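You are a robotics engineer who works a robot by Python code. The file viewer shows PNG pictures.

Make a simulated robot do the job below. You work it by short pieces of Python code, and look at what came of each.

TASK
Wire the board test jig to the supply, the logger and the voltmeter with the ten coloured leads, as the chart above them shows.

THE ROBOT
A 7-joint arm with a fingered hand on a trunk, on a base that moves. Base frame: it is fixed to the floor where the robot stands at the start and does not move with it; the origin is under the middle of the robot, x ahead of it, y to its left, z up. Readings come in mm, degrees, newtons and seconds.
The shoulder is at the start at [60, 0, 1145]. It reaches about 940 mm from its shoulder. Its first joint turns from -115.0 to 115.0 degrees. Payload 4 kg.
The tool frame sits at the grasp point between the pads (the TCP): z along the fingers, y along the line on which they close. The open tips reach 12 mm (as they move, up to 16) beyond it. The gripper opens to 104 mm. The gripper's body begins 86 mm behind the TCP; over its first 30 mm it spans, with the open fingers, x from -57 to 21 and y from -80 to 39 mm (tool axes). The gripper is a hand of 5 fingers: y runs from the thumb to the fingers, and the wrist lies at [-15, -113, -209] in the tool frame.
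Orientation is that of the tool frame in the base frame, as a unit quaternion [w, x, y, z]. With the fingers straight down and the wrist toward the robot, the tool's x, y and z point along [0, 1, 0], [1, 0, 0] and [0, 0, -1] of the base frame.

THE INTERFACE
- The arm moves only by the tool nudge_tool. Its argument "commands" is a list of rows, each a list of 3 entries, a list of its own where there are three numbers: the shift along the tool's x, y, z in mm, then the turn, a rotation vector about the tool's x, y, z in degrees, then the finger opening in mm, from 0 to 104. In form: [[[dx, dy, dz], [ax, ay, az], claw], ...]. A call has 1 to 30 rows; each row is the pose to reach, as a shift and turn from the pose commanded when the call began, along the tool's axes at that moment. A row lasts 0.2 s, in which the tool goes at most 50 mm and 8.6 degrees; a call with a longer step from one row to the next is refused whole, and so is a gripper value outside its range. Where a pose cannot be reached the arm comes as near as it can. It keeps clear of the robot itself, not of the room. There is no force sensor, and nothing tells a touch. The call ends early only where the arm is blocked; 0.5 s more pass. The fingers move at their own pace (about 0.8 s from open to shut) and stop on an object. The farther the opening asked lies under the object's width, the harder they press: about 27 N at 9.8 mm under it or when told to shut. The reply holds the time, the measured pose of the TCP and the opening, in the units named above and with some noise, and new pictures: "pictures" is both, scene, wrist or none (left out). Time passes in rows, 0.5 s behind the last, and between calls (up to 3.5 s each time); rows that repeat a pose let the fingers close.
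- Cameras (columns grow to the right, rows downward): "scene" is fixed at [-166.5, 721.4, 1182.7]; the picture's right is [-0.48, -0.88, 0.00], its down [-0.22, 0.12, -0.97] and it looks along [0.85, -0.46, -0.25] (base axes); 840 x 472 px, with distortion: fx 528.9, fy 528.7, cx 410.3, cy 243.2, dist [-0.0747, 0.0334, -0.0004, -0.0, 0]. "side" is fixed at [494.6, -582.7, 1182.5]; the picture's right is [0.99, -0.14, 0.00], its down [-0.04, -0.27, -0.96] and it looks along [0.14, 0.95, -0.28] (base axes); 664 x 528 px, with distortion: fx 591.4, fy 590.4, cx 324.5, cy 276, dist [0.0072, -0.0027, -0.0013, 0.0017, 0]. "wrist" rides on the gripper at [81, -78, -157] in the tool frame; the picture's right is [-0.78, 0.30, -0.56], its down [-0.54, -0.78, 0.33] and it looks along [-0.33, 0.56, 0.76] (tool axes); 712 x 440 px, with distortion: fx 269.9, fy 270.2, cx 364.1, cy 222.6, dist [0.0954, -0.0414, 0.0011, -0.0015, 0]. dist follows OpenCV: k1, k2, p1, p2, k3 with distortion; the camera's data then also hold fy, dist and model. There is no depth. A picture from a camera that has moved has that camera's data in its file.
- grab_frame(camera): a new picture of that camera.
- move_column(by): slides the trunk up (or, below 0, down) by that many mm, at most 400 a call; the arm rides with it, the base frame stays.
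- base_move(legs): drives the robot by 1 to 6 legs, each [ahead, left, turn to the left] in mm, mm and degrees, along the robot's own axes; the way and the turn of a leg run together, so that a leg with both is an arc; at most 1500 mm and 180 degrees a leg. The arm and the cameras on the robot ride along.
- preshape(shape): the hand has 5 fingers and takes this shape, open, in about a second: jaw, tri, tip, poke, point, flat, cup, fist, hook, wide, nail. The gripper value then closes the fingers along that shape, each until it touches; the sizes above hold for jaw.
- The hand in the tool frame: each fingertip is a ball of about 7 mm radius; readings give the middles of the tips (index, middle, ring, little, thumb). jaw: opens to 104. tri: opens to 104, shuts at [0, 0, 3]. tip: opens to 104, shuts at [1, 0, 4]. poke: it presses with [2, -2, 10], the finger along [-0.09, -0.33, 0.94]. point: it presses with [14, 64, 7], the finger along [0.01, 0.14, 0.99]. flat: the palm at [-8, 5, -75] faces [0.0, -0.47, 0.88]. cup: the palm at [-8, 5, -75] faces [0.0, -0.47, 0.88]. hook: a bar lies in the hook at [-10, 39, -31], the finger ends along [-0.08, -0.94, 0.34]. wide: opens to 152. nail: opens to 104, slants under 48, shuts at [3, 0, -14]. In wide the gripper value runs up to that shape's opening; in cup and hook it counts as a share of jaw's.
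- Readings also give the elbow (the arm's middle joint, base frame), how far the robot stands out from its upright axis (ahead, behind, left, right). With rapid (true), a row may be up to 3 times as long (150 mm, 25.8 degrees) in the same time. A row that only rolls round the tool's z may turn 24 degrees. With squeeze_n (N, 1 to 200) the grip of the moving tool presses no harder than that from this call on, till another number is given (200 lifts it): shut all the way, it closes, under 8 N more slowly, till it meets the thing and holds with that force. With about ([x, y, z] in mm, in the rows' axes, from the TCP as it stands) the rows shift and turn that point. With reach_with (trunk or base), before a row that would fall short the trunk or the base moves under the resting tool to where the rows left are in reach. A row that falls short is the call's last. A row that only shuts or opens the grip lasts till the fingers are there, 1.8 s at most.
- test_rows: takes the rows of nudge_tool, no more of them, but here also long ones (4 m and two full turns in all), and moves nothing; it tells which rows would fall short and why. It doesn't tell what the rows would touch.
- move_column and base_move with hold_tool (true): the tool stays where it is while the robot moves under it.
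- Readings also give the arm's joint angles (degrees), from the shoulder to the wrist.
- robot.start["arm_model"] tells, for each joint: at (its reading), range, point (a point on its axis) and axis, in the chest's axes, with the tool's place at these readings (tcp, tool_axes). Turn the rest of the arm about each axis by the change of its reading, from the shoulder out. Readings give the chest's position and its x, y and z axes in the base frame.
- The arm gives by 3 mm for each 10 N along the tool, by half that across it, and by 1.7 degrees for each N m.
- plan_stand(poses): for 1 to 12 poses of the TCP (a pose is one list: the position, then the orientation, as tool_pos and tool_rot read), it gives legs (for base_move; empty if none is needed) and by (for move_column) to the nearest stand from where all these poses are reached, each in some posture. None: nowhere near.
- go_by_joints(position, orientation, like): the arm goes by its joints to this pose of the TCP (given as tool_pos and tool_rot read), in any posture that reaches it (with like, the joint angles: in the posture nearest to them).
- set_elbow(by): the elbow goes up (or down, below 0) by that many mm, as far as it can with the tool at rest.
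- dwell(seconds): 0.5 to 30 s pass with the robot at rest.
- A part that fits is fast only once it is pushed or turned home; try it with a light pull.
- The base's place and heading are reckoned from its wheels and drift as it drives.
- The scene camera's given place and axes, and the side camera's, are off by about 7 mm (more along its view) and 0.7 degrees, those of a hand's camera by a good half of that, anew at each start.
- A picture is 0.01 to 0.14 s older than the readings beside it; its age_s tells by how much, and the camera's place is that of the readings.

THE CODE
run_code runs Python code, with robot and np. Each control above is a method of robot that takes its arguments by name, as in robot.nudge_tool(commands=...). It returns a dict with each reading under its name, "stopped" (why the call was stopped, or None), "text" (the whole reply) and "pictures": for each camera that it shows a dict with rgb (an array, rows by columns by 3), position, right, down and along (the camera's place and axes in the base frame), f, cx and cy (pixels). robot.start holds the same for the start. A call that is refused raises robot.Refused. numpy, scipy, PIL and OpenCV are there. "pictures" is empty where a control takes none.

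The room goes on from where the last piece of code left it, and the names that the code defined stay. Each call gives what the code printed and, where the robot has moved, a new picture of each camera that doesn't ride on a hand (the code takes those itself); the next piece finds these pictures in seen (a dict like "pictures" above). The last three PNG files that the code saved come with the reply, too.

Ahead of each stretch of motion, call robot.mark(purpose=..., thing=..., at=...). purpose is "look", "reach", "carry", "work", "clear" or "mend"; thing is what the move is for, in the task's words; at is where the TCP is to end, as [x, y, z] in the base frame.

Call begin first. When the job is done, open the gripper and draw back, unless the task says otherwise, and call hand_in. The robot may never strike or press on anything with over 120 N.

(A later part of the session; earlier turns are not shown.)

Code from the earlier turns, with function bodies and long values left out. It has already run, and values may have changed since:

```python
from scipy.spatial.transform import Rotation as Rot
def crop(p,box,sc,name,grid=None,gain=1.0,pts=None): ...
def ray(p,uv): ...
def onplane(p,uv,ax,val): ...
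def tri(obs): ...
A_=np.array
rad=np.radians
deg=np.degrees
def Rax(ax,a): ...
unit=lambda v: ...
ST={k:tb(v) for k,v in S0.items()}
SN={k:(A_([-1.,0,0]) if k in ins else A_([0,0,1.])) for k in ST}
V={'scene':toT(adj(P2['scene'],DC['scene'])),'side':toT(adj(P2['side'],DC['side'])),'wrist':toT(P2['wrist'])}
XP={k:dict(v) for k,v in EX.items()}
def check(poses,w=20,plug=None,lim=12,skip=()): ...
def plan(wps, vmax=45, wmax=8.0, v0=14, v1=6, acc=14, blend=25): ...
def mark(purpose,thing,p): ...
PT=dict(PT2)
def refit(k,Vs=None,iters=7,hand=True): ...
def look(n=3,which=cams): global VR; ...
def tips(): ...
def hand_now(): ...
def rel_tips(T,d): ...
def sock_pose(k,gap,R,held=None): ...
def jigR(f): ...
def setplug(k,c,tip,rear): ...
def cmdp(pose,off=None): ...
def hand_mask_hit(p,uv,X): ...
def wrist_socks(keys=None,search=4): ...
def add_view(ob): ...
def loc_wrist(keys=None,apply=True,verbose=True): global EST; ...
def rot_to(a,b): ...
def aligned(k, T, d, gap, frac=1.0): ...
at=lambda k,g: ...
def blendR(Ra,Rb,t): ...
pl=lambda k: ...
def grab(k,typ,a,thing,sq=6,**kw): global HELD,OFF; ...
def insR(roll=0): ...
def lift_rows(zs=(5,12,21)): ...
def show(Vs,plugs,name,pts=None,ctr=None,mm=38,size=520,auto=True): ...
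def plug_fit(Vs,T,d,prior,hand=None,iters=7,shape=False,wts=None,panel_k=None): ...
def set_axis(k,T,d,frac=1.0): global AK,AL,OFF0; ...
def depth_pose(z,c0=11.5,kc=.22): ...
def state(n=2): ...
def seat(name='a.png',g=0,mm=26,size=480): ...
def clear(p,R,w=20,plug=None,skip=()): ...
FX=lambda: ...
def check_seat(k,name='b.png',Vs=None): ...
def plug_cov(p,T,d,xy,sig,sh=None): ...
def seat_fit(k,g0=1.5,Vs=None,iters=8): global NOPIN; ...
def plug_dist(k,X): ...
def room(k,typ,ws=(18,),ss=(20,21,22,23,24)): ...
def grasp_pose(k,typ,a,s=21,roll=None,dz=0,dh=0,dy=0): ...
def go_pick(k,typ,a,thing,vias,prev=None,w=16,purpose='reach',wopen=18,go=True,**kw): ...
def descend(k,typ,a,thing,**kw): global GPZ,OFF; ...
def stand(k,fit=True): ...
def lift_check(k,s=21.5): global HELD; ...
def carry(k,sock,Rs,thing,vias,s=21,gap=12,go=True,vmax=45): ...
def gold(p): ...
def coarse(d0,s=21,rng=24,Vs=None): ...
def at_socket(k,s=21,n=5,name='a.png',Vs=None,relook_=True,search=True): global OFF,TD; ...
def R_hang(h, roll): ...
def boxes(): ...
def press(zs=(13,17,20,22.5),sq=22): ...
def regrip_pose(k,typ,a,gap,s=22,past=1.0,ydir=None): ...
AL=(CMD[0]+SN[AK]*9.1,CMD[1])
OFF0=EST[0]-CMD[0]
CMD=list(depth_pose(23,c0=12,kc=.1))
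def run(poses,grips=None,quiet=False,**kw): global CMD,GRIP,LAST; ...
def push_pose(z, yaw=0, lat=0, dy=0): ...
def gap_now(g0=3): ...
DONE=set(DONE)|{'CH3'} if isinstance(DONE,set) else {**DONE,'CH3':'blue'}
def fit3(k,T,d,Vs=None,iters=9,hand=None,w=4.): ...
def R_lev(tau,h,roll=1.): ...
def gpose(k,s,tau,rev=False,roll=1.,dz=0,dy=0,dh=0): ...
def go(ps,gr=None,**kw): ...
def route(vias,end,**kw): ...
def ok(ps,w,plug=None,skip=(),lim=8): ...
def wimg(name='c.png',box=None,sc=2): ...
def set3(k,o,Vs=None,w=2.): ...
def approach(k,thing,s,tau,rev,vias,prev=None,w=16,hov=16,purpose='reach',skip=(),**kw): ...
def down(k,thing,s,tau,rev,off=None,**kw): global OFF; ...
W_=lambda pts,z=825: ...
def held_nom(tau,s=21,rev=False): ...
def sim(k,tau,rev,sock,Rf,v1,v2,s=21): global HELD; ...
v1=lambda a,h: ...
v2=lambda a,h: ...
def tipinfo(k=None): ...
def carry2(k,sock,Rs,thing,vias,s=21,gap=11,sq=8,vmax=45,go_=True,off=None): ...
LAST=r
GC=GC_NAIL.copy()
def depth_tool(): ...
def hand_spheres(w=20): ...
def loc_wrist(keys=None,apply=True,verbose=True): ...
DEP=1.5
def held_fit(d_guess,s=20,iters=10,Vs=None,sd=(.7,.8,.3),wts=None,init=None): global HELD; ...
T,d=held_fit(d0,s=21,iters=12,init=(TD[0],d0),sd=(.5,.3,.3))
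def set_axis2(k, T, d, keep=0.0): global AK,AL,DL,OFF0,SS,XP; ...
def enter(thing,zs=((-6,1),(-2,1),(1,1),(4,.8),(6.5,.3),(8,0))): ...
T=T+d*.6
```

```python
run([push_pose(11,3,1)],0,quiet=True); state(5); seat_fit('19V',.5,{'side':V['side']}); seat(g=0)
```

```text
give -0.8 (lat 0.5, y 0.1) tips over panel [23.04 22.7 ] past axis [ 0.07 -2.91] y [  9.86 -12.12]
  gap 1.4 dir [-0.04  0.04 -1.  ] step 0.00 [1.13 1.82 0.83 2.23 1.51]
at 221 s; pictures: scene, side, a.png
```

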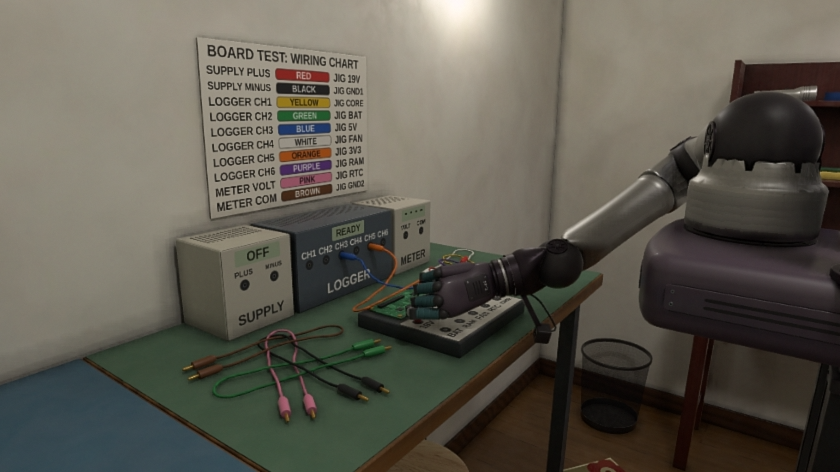

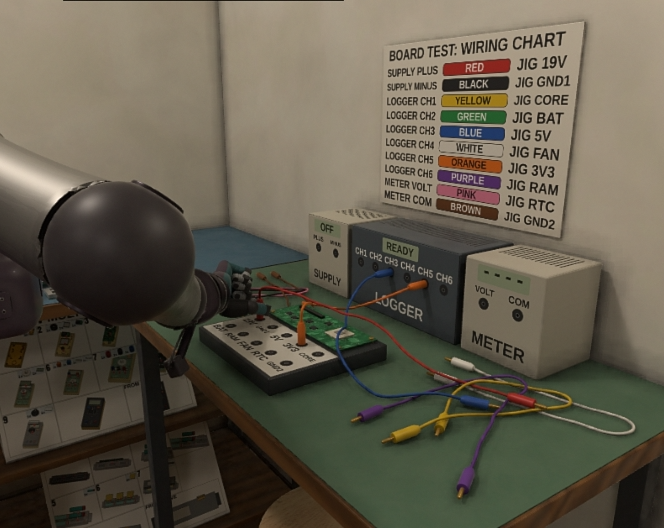

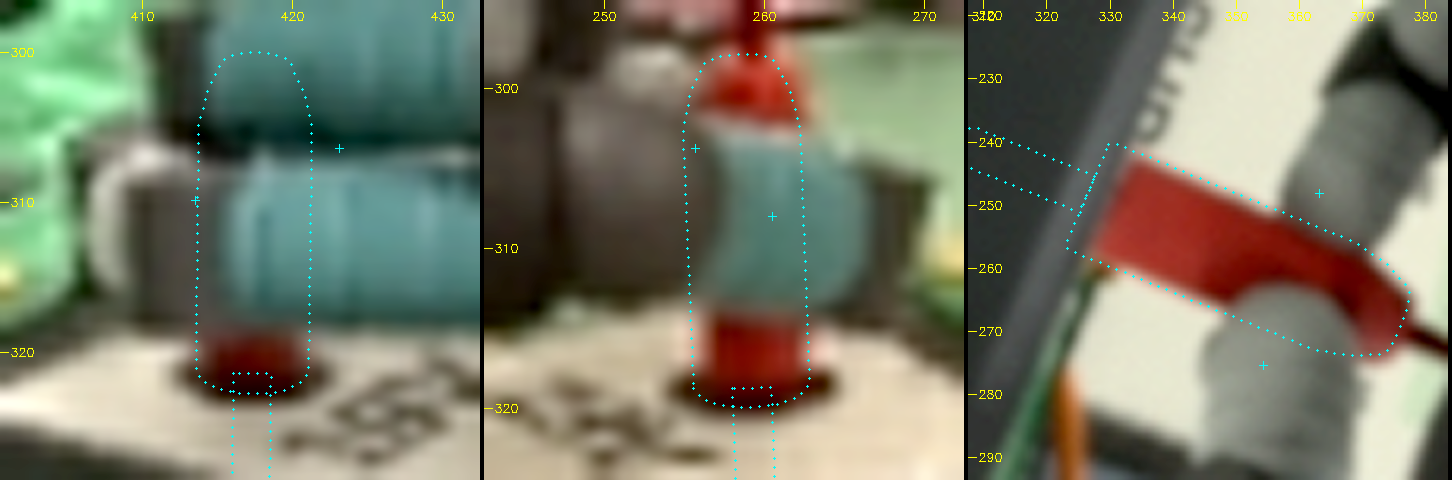

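```python
DONE['19V']='red'; look(8)
T,R_=onplane(V['side'],[(499,406.3)],2,823.6)[0],onplane(V['side'],[(459.8,397.6)],2,832)[0]; print(T,R_,np.linalg.norm(T-R_)); PT['blue2']=(T,T-50*unit(T-R_))
setplug('purple1','side',(350.5,421),(383,407)); setplug('purple2','side',(458.5,497.5),(471.5,466)); setplug('white1','side',(444,357.5),(474,367.7)); setplug('white2','side',(426,372),(458,382))
T,R_=onplane(V['side'],[(547.5,406.7)],2,826)[0],onplane(V['side'],[(506,394.5)],2,833)[0]; PT['red1']=(T,T-50*unit(T-R_)); print(PT['red1'])
for k in ('purple1','purple2','white1'): refit(k,{'side':V['side']},hand=False)
def ext(k,tau,rev,s=21,w=18,**kw): g=gpose(k,s,tau,rev,**kw); return g,check([g],w,lim=12,skip=(k,))
print(ext('blue2',-42,True,roll=0))
for b in (48,52,56):
    HELD=held_nom(-b,21,True); print(b,[(f,check([sock_pose('5V',-15,jigR(f))],10,lim=9)) for f in (0,-10,-20)])
```

```text
[ 734.47 -323.19  823.6 ] [ 699.57 -290.33  832.  ] 48.66409515551221
purple1 [ 561.09 -249.46  826.61] len 52.9 head -176.2
purple2 [ 561.34 -418.57  826.61] len 55.9 head -150.5
white1 [ 780.05 -184.92  826.61] len 49.8 head 100.6
white2 [ 724.36 -204.45  826.61] len 48.7 head 105.9
(array([ 778.47, -360.71,  826.  ]), array([ 751.41, -319.25,  833.  ]))
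purple1 [ 559.98 -249.32  826.63] moved [-1.1   0.14  0.02] head -175.6 step 0.0 [0.43 0.49 0.35 0.34 0.17]
purple2 [ 558.92 -419.72  826.62] moved [-2.41 -1.15  0.  ] head -149.9 step 0.01 [0.39 0.32 0.32 0.09 0.17]
white1 [ 782.12 -184.01  825.89] moved [ 2.07  0.91 -0.72] head 96.4 step 0.0 [0.59 0.57 0.34 0.45 0.13]
((array([ 717.29, -307.01,  821.28]), array([[-0.54,  0.69,  0.49],
       [ 0.51,  0.73, -0.46],
       [-0.67,  0.  , -0.74]])), {('table', 'index'): (2.4, 0), ('table', 'thumb'): (3.1, 0), ('white2', 'index'): (8.0, 0)})
48 [(0, {('3V3', 'index'): (-2.4, 0), ('jig', 'lit'): (3.5, 0), ('3V3', 'mid'): (5.1, 0), ('jig', 'ring'): (6.7, 0)}), (-10, {('jig', 'lit'): (3.5, 0), ('3V3', 'index'): (3.5, 0), ('jig', 'ring'): (6.7, 0)}), (-20, {('jig', 'lit'): (3.5, 0), ('jig', 'ring'): (6.7, 0), ('3V3', 'index'): (8.3, 0)})]
52 [(0, {('3V3', 'index'): (-3.0, 0), ('3V3', 'mid'): (5.0, 0), ('jig', 'lit'): (7.2, 0)}), (-10, {('3V3', 'index'): (3.0, 0), ('jig', 'lit'): (7.2, 0)}), (-20, {('jig', 'lit'): (7.2, 0), ('3V3', 'index'): (8.1, 0)})]
56 [(0, {('3V3', 'index'): (-3.7, 0), ('3V3', 'mid'): (4.7, 0)}), (-10, {('3V3', 'index'): (2.4, 0)}), (-20, {('3V3', 'index'): (7.8, 0)})]
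at 221 s; pictures: none, as the robot has not moved
```

```python
def back(d=26,up=10): return CMD[0]-CMD[1][:,2]*d+[0,0,up]
approach('blue2','blue lead',22,-43,True,lambda a,h:[(back(),0),(back(40,75),.15),(h+[-45,45,85],.85)],prev='red lead',w=18,hov=22,roll=0,skip=('19V',)); wimg()
```

```text
16 {} reach ok
at [ 717.38 -305.93  842.8 ] err [ 0.9   0.01 -1.36] grip 17.2 q [  76.   78.   53.   94.  -10.   -3. -122.]
est-cmd [ 0.26  0.37 -1.59]
blue2 [ 732.38 -326.4   824.85] [ 700.69 -288.17  830.72] head -50.3 pitch -6.7 0.01
moved [-2.09 -3.21  1.25]
at 227 s; pictures: scene, side, a.png, c.png
```

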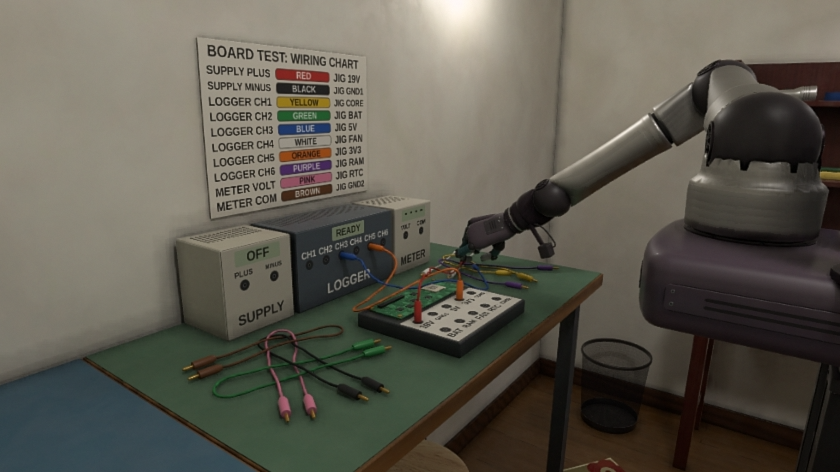

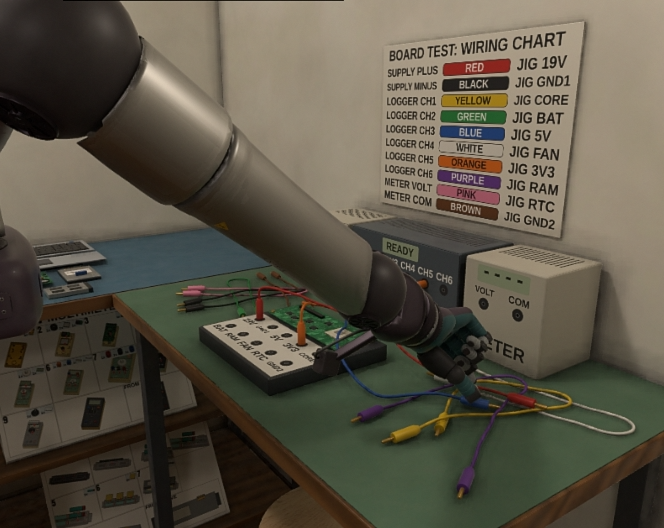

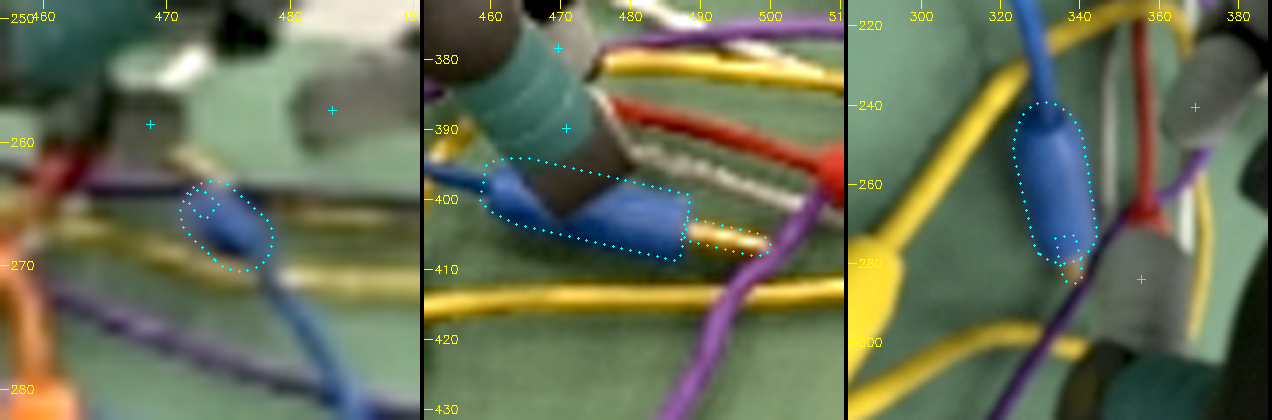

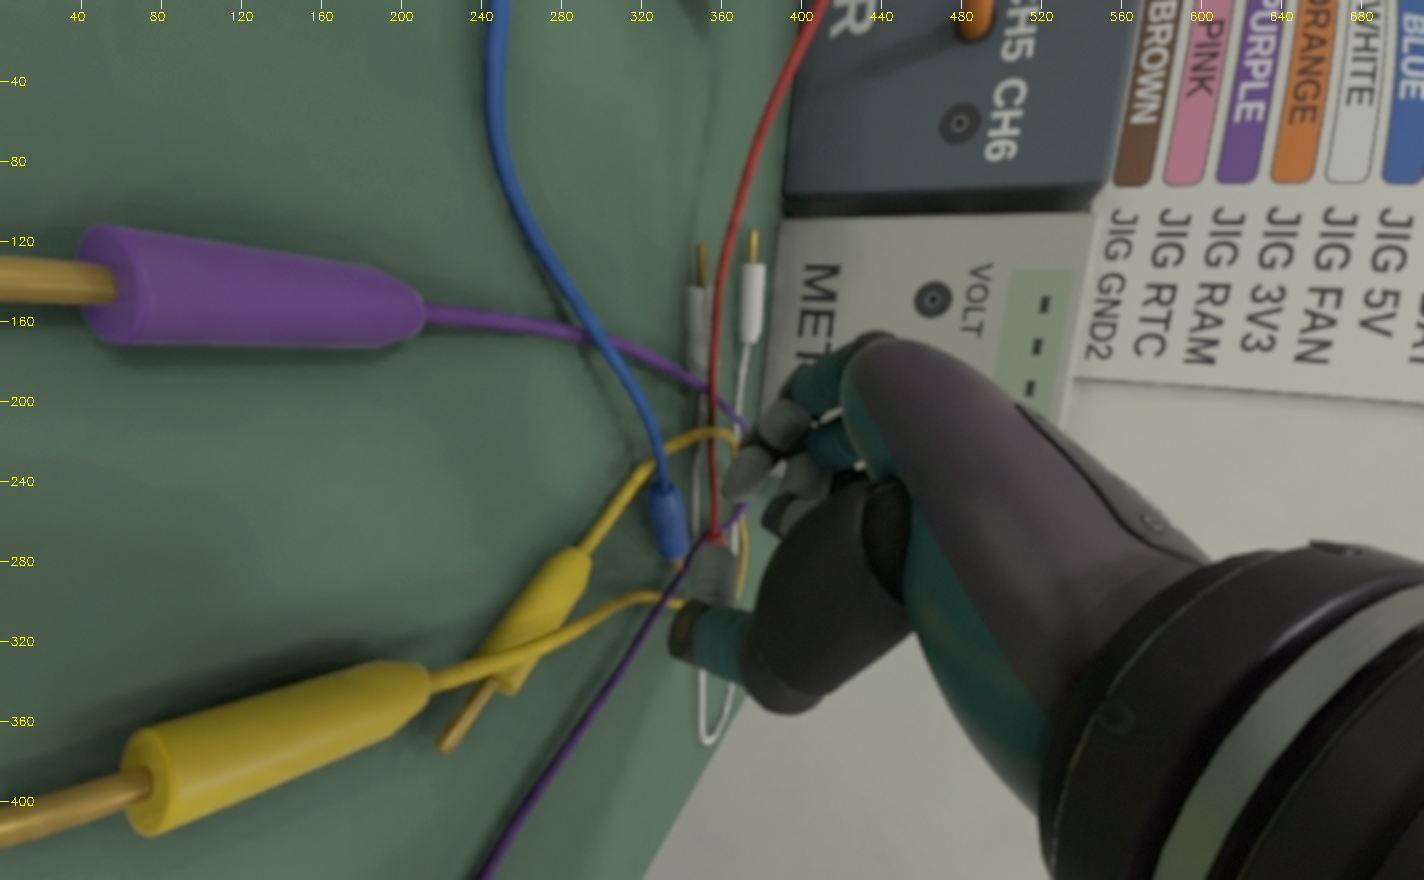

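```python
look(8); loc_wrist(verbose=False); check_seat('19V')
def cable3(ca,pa,cb,pb,n=40):
    # for points of a polyline in view a, the nearest point along a polyline in view b
    pb=A_(pb,float); L=np.r_[0,np.cumsum(np.linalg.norm(np.diff(pb,axis=0),axis=1))]; q=np.c_[[np.interp(np.linspace(0,L[-1],300),L,pb[:,i]) for i in (0,1)]].T
    rb=ray(V[cb],q); ob=V[cb]['position']; oa=V[ca]['position']; out=[]
    for uv in pa:
        ra=ray(V[ca],uv)[0]; nn=np.cross(rb,ra); e=np.abs(nn@(ob-oa))/np.linalg.norm(nn,axis=1); i=np.argmin(e); out.append(np.r_[tri([(V[ca],uv),(V[cb],q[i])])[0],e[i]])
    return A_(out).round(1)
crop(V['wrist'],(280,170,420,330),6,'c.png',grid=10,gain=1.5)
print('Rb',cable3('side',[(455,380),(466,383.5),(478,387.5),(492,391.5),(504,394.5)],'wrist',[(358,150),(356.5,190),(355.5,215),(355.5,240),(356.5,264)]))
print('Y1',cable3('side',[(448,402),(452,393),(458,387),(465,383),(475,380.7),(490,381.3),(510,384)],'wrist',[(293,275),(310,249),(325,231),(340,220),(355,215.5),(365,219),(368,232),(371,255),(372,280)]))
g=gpose('blue2',22,-43,True,roll=0); print([ (n,(g[0]+g[1]@A_(x)).round()) for n,x in dict(it=[3.3,16,-13.7],di=[2,31.5,-18.5],pi=[2.5,45,-37],tt=[3,-17.5,-15.5],ip=[1,-38.5,-22.5]).items()])
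```

```text
gap -0.8 dir [-0.01  0.   -1.  ] step 0.01 [0.07 0.1  0.18 0.25 0.17]
Rb [[ 723.2 -259.6  836.9    0. ]
 [ 730.7 -271.9  834.8    0. ]
 [ 734.6 -288.5  834.8    0. ]
 [ 740.  -306.5  835.2    0. ]
 [ 753.9 -314.4  830.4    0.5]]
Y1 [[ 684.5 -285.1  828.3    0. ]
 [ 701.6 -275.3  831.3    0. ]
 [ 716.1 -271.7  833.9    0.1]
 [ 729.9 -270.9  835.4    0.1]
 [ 710.6 -303.   857.3    0. ]
 [ 745.5 -297.8  844.3    0. ]
 [ 771.3 -309.   837.5    0. ]]
[('it', array([ 721., -288.,  829.])), ('di', array([ 732., -276.,  833.])), ('pi', array([ 734., -258.,  846.])), ('tt', array([ 695., -309.,  830.])), ('ip', array([ 677., -320.,  837.]))]
at 227 s; pictures: b.png, c.png
```

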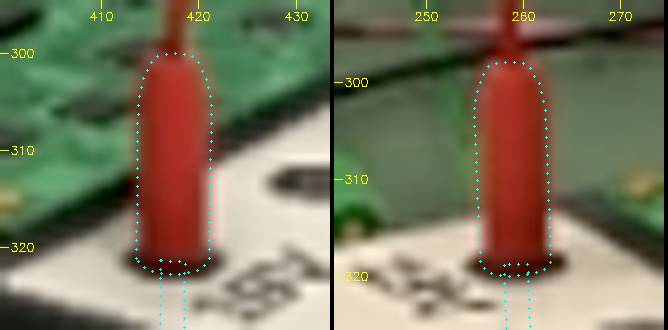

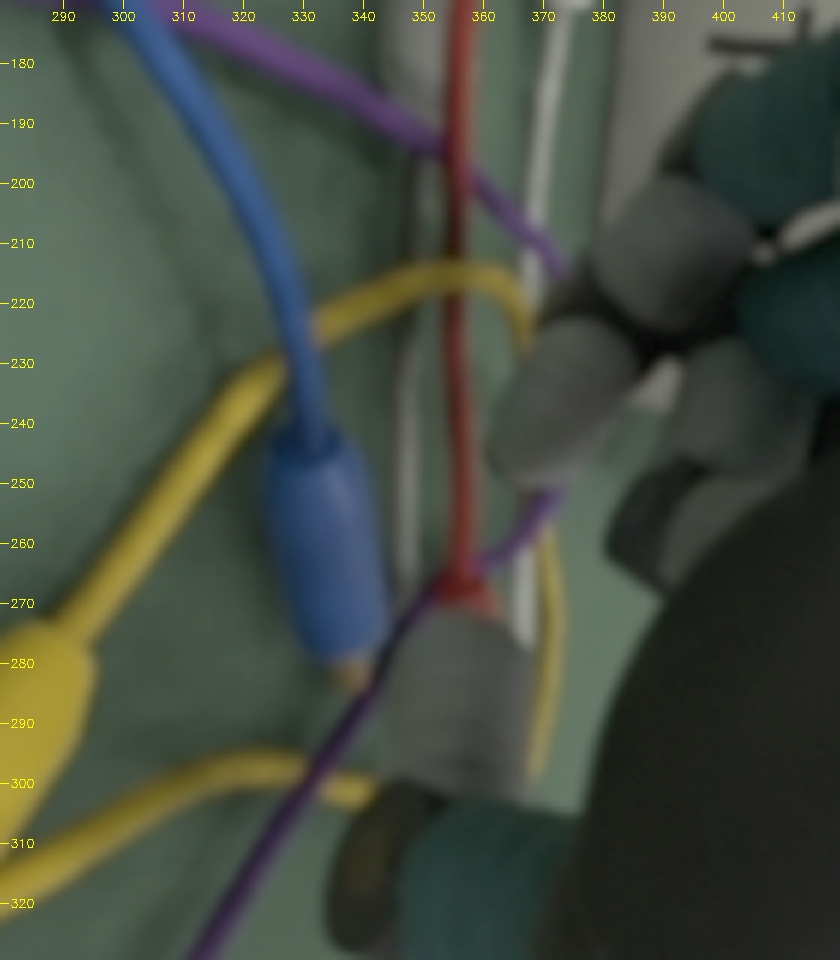

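```python
down('blue2','blue lead',21,-43,True,off=[.3,.2,-.9],roll=6,dh=-6,dz=.3); T,d=fit3('blue2',*pl('blue2'),hand=hand_now(),w=2); print('axis z',(T-36*d)[2]); show(V,[(T,d)],'a.png',tips(),mm=45,size=560)
```

```text
give [ 0.26 -0.54  0.96] tips z [831.84 829.73] lateral [-16.35  17.27] s [17.63 22.43] span 34.1 [  2.3  16.8 -13.1   2.4 -17.2 -15.3]
blue2 [ 730.98 -327.58  825.87] [ 699.99 -288.68  831.  ] head -51.5 pitch -5.9 0.16
axis z 829.5646721715925
at 229 s; pictures: scene, side, a.png
```

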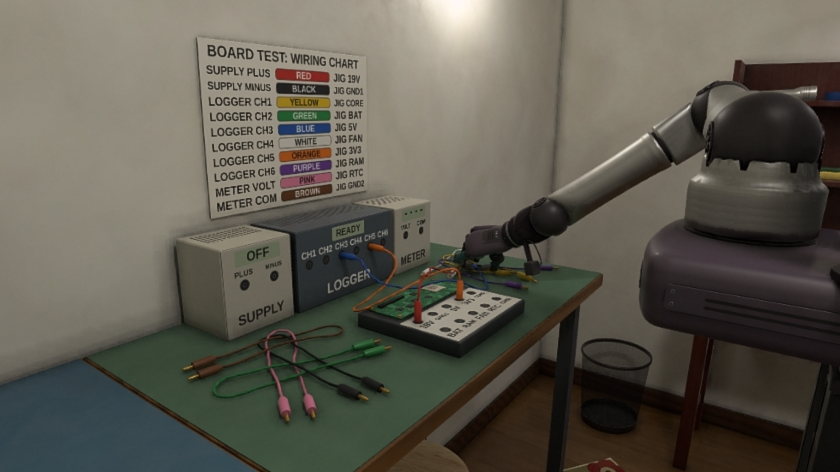

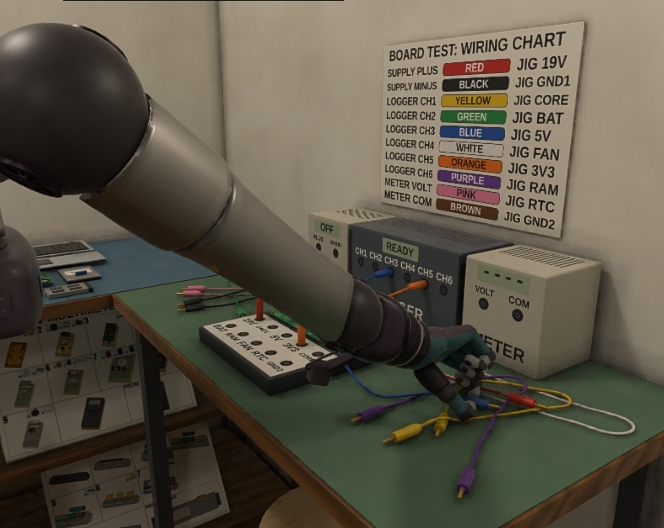

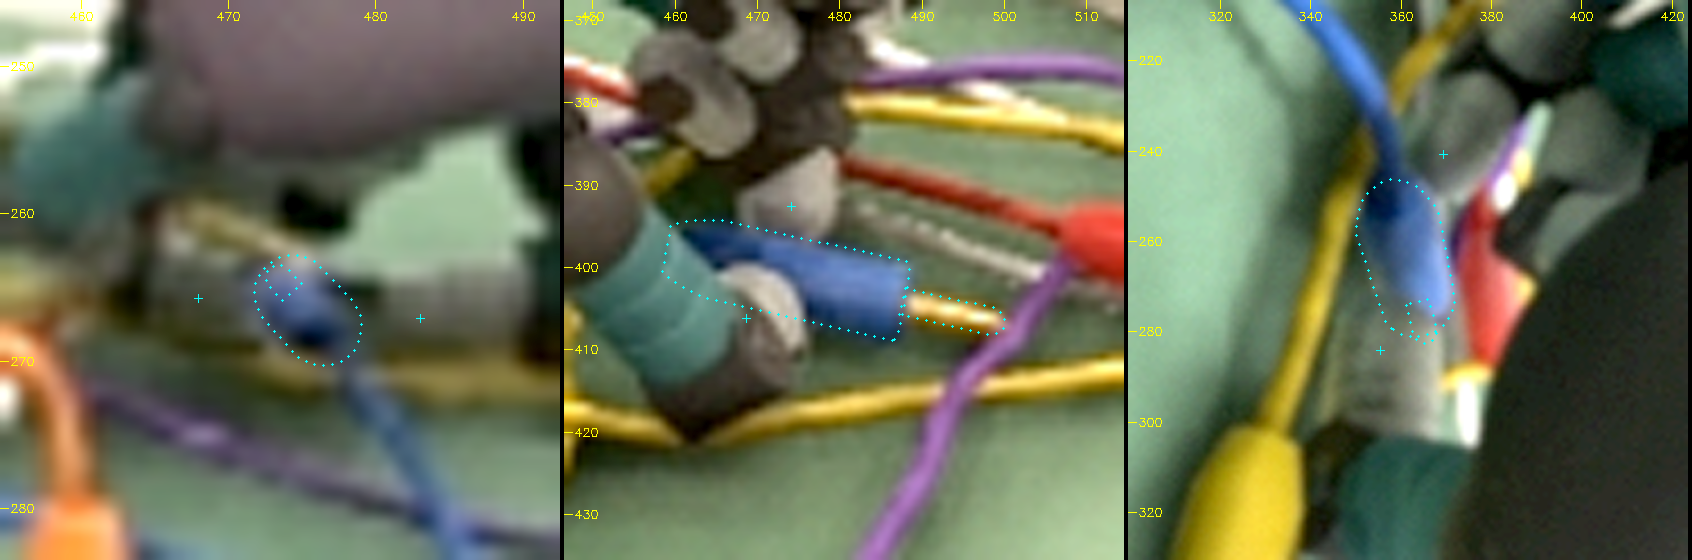

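```python
def grab2(k,thing,sock,s=21,dz=-.3):
    global DEP
    run([(CMD[0]+[0,0,dz],CMD[1])],0,squeeze_n=6,quiet=True); mark('carry',thing,ST[sock]+SN[sock]*21); DEP=1.5
    r=run(lift_rows((4,10,18,25)),0,quiet=True); look(4); loc_wrist(verbose=False); ft=tips(); sp=np.linalg.norm(ft[0]-ft[1]); print('lifted: span %.1f grip %.1f'%(sp,r['grip_width']))
    if sp<18: return False
    T,d=held_fit(pl(k)[1],s=s,sd=(1,2.5,.3),iters=12); DEP=depth_tool(); print('depth %.1f'%DEP); show(V,[(T,d)],'a.png',tips(),mm=38,size=500); return True
grab2('blue2','blue lead','5V',20)
```

```text
lifted: span 23.3 grip 6.5
dir [ 0.59 -0.8  -0.1 ] pitch 48.9 yaw 1.7 step 1.35 [0.47 0.43 0.26 0.88 0.16] s [19.33 22.1 ] past axis [-2.11 -2.57] y [  9.74 -13.46]
depth 3.6
at 231 s; pictures: scene, side, a.png
```

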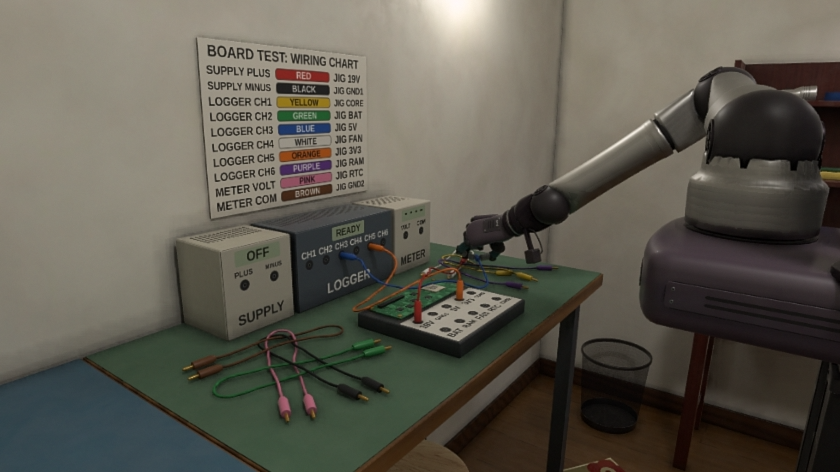

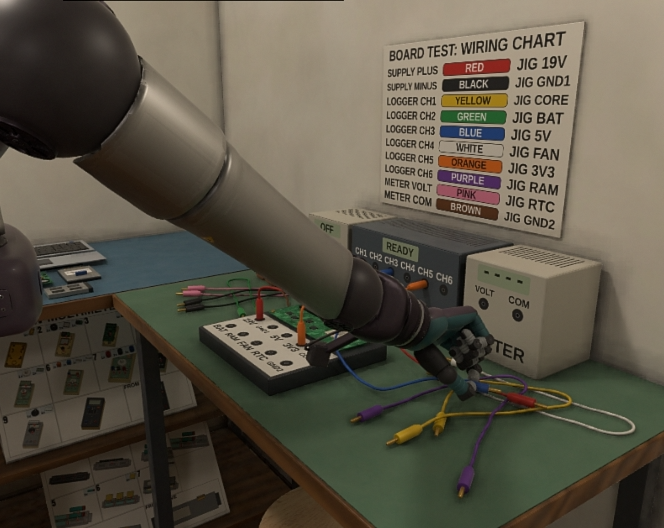

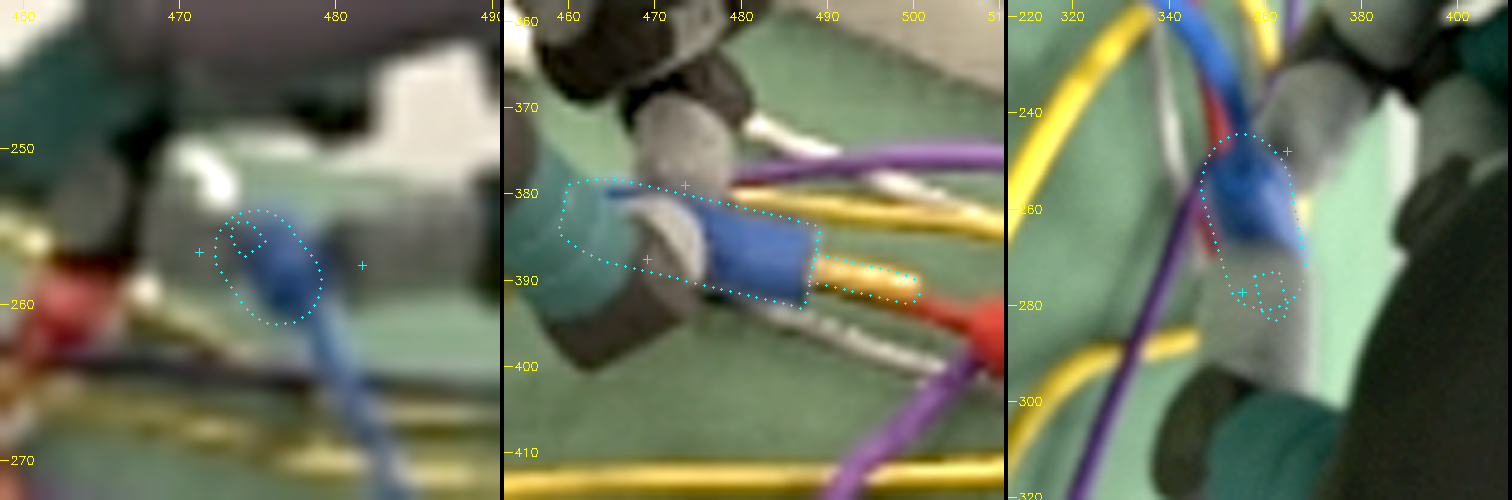

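```python
DEP=2.; T,d=held_fit(EST[1]@HELD[1],s=20.5,sd=(.7,.6,.3),iters=10); print(HELD)
Rs=jigR(-15); Rs=Rax(Rs[:,1],0)@Rs
vb=lambda a,h:[(a+[-14,8,50],.12),([640,-205,945],.45),([588,-105,962],.8),(h+[-14,-14,46],.98)]
carry2('blue2','5V',Rs,'blue lead',vb,s=20.5,sq=10,go_=False)
```

```text
dir [ 0.52 -0.85 -0.06] pitch 46.1 yaw -2.9 step 0.20 [0.47 0.37 0.27 1.19 0.17] s [21.04 21.88] past axis [-0.63 -3.21] y [13.31 -9.89]
(array([-20.13,  -3.21,  14.01]), array([-0.69, -0.05,  0.72]))
23 {} reach ok
[[  77.   79.   54.   98.   -5.  -19. -116.]
 [  81.   77.   59.  107.   -2.  -29. -106.]
 [  80.   75.   59.  120.   -1.  -51.  -83.]
 [  74.   72.   60.  130.    7.  -75.  -62.]
 [  62.   71.   60.  134.   21.  -96.  -36.]
 [  49.   70.   63.  135.   43. -109.   -7.]
 [  31.   69.   60.  126.   63. -108.   24.]
 [  23.   75.   55.  118.   65. -105.   34.]]
at 231 s; pictures: scene, side
```

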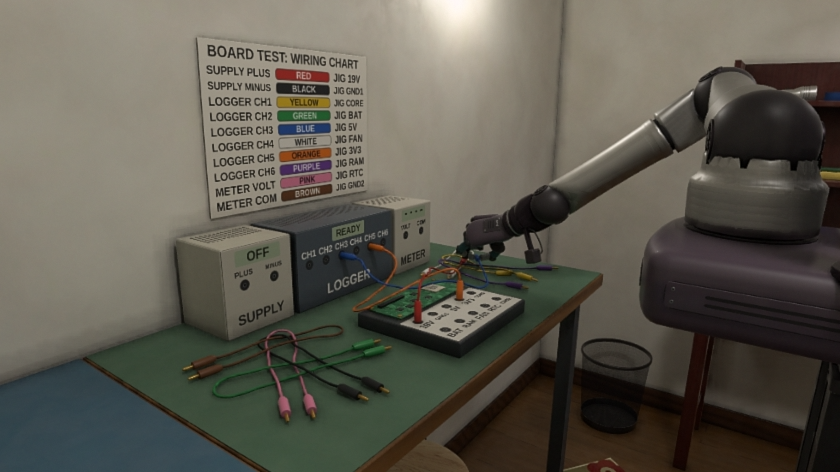

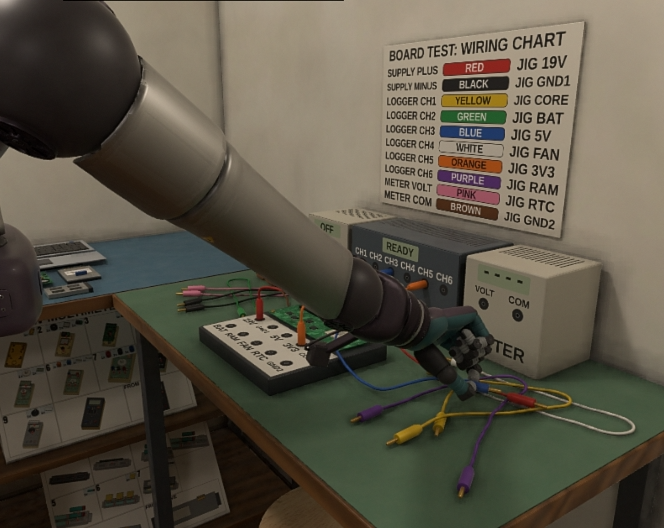

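```python
pt=unit([-np.cos(rad(49)),0.01,np.sin(rad(49))]); HELD=(GC+[0,-1,0]+unit(A_([0,0,1.])-pt[2]*pt)*2+pt*36,pt)
H0=HELD; HELD=held_nom(-53,21,True); Rs=jigR(-15); HELD=H0
carry2('blue2','5V',Rs,'blue lead',vb,s=21,sq=10); wimg()
```

```text
23 {('3V3', 'index'): (10.4, 22)} reach ok
at [620.86 -17.96 880.7 ] err [1.54 0.76 0.49] grip 5.2 q [  28.   78.   61.  116.   66. -104.   26.]
loc ['CORE', 'RAM', 'CH4', 'CH6', 'VOLT', 'COM'] -> [-0.5  -0.61  1.02 -0.02  0.09  0.09] max res px 0.5
est-cmd [0.99 0.55 0.86]
dir [-0.1   0.02 -0.99] pitch 46.9 yaw 0.2 step 0.00 [0.1  0.3  0.2  0.39 0.16] s [20.08 21.71] past axis [-2.9  -4.66] y [ 10.15 -12.05]
tip-socket [ 1.73  1.86 11.24] angle 6.1
depth 3.6
at 237 s; pictures: scene, side, a.png, c.png
```

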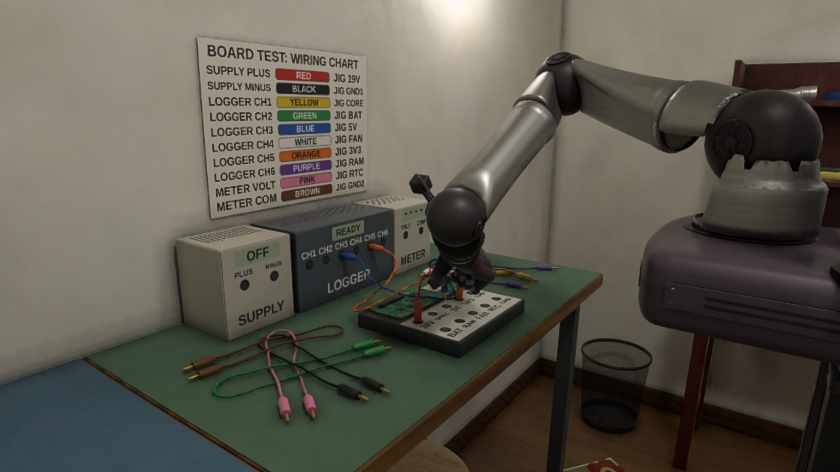

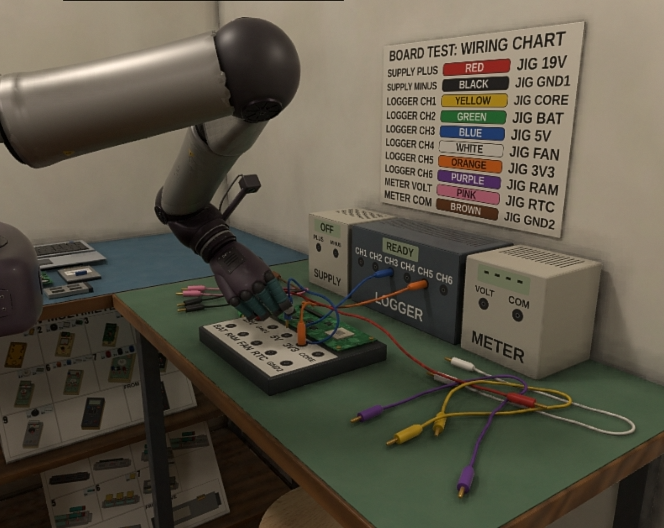

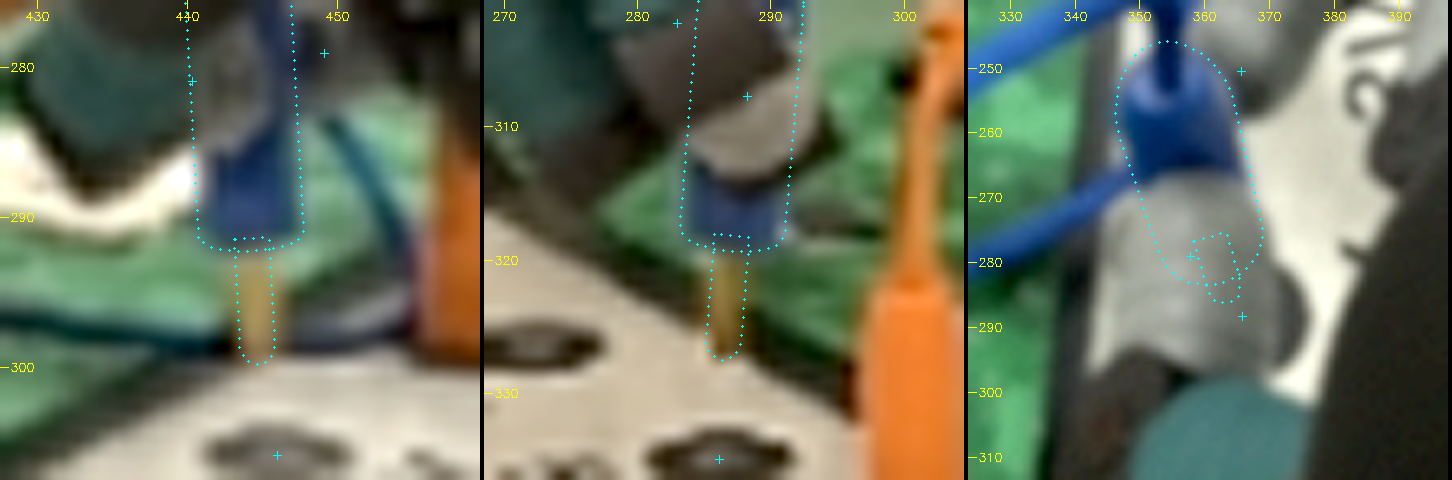

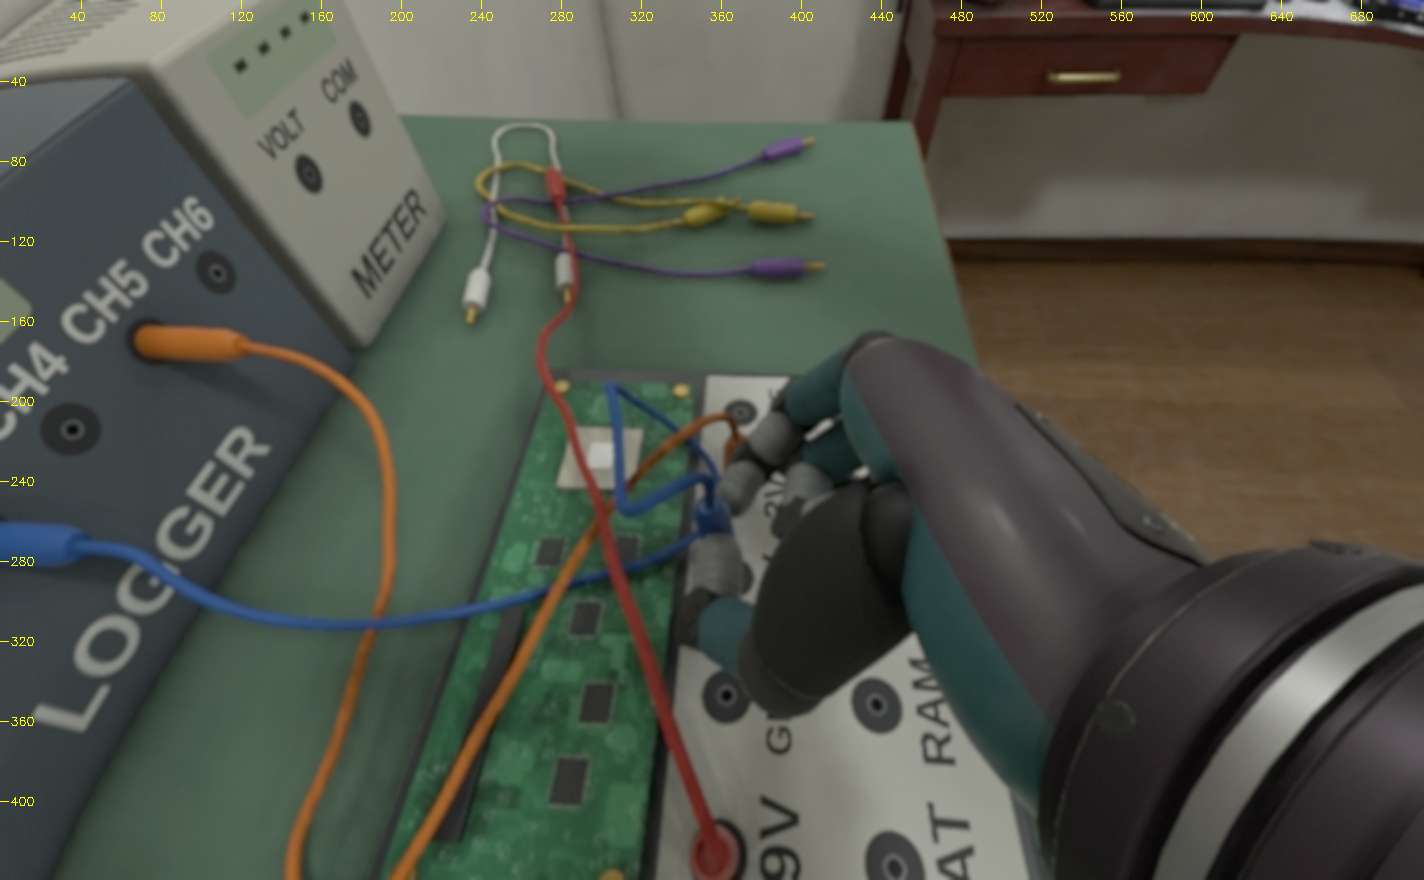

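```python
set_axis2('5V',*TD,keep=6); enter('blue lead')
```

```text
s 22.0 turn [ 0.36 -0.19 -0.02] DL [ 3.74 -0.98 -0.  ] {('3V3', 'index'): (8.1, 0), ('jig', 'lit'): (8.4, 0), ('jig', 'ring'): (10.0, 0)}
  give 1.3 (lat -0.8, y 0.7) tips over panel [28.63 30.55] past axis [-3.87 -5.45] y [ 10.88 -11.31]
at 239 s; pictures: scene, side, a.png
```

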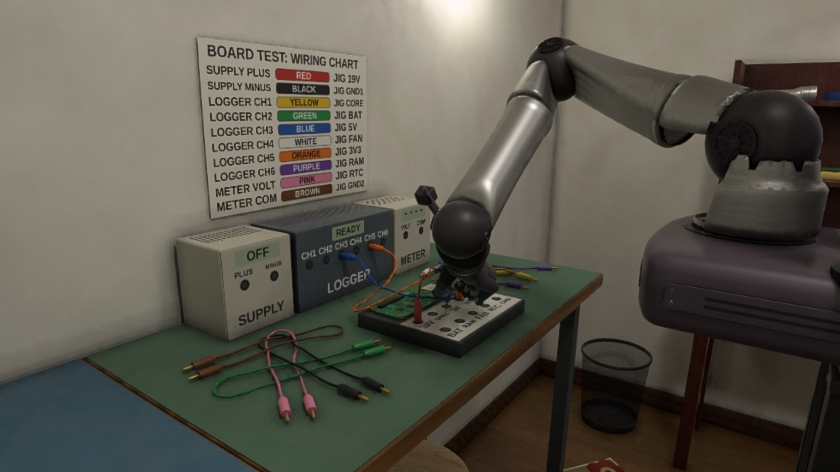

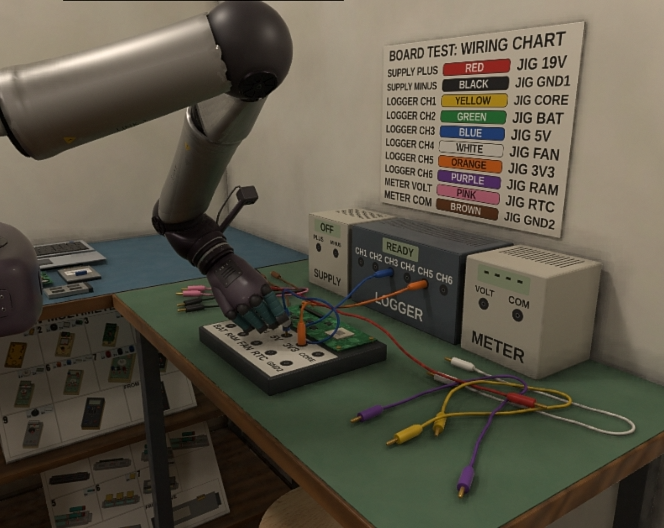

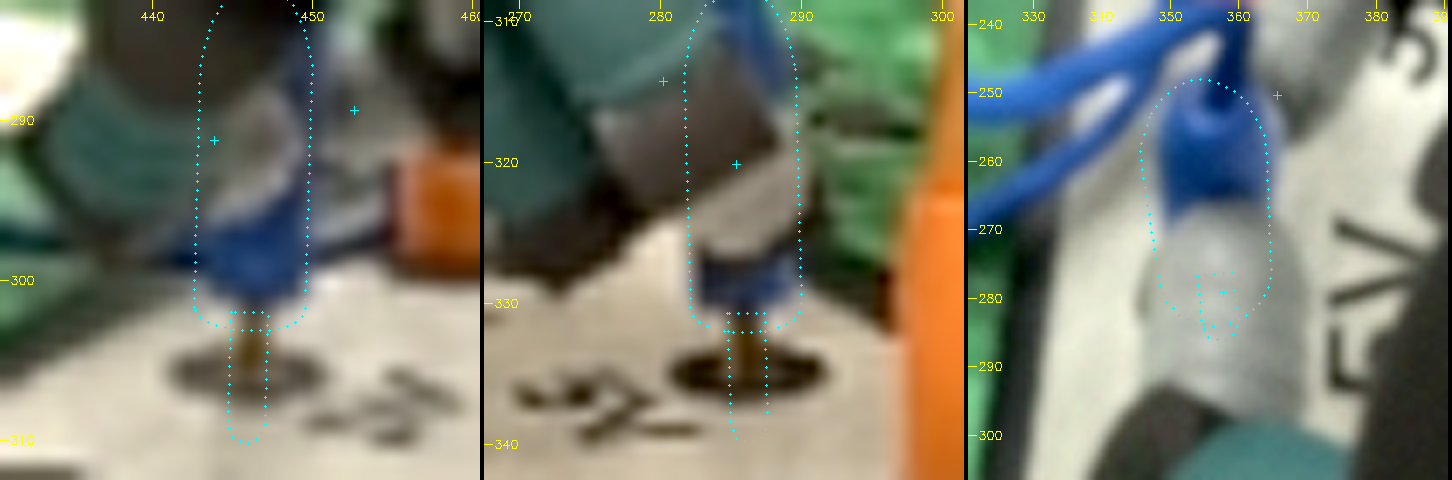

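```python
run([push_pose(8,0,1.6),push_pose(11.5,1,1.7),push_pose(15.5,2,1.7),push_pose(19.5,3,1.7)],0,quiet=True,squeeze_n=22); state(4); print(LAST['fingertips'],LAST['grip_width']); seat(g=0)
```

```text
give 4.7 (lat -1.7, y -0.3) tips over panel [22.34 22.33] past axis [-2.11 -4.03] y [  9.61 -11.81]
[[3.8, 8.5, -13.1], [-7.7, -1.6, -58.9], [-25.0, -4.5, -65.1], [-36.6, -5.2, -70.0], [2.7, -12.9, -15.1]] 5.8
at 240 s; pictures: scene, side, a.png
```

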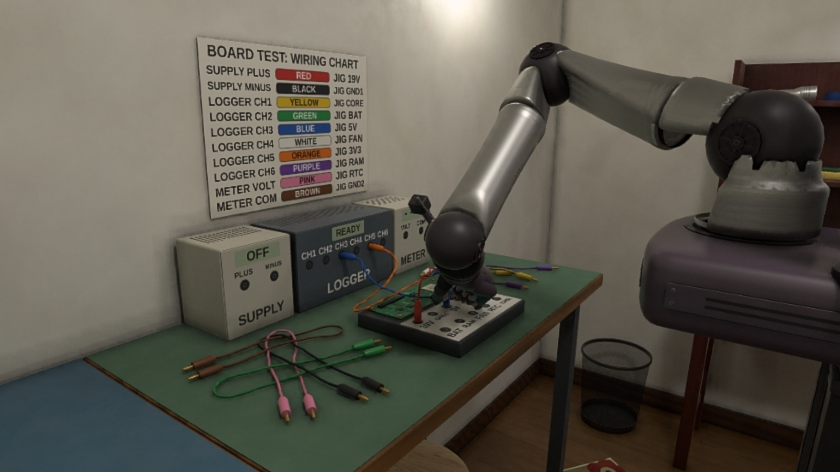

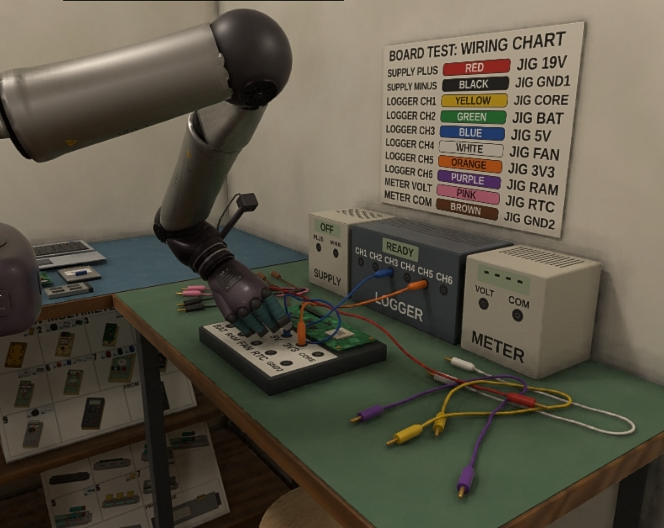

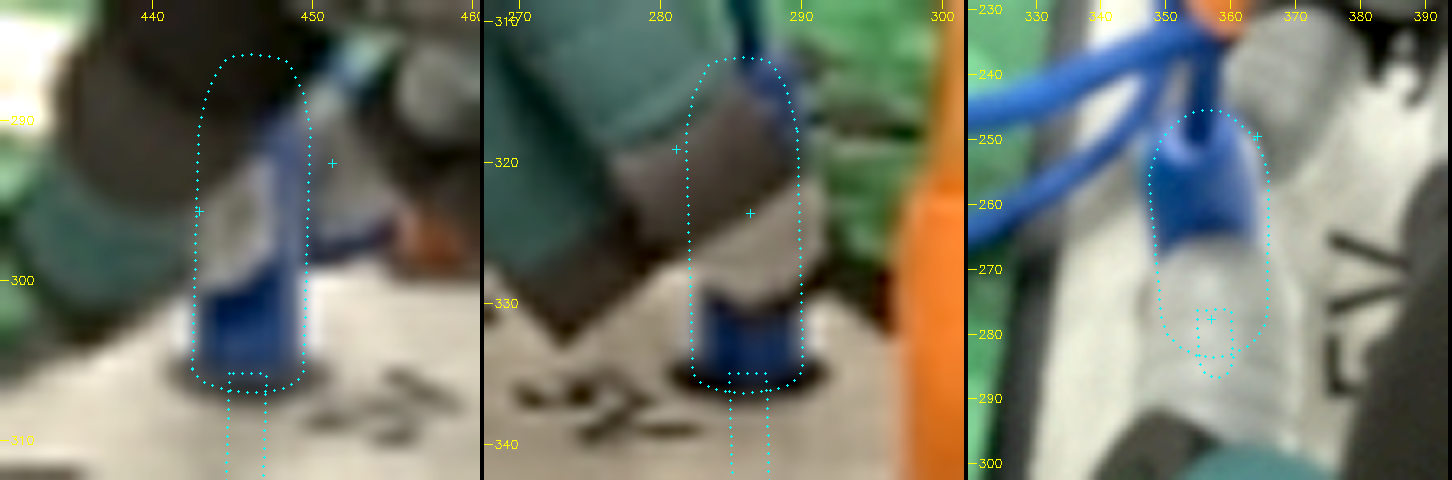

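```python
look(12); loc_wrist(verbose=False)
for g0 in (0,2): seat_fit('5V',g0,FX())
show(FX(),[],'a.png',np.vstack([ST['5V'],ST['5V']+[0,0,35]]),mm=30,ctr=ST['5V']+[0,0,16],size=700)
```

```text
gap -0.5 dir [-0.03  0.   -1.  ] step 0.21 [0.44 0.58 0.32 1.02 0.87]
  gap -0.5 dir [-0.03  0.   -1.  ] step 0.22 [0.44 0.58 0.32 1.02 0.87]
at 240 s; pictures: a.png
```

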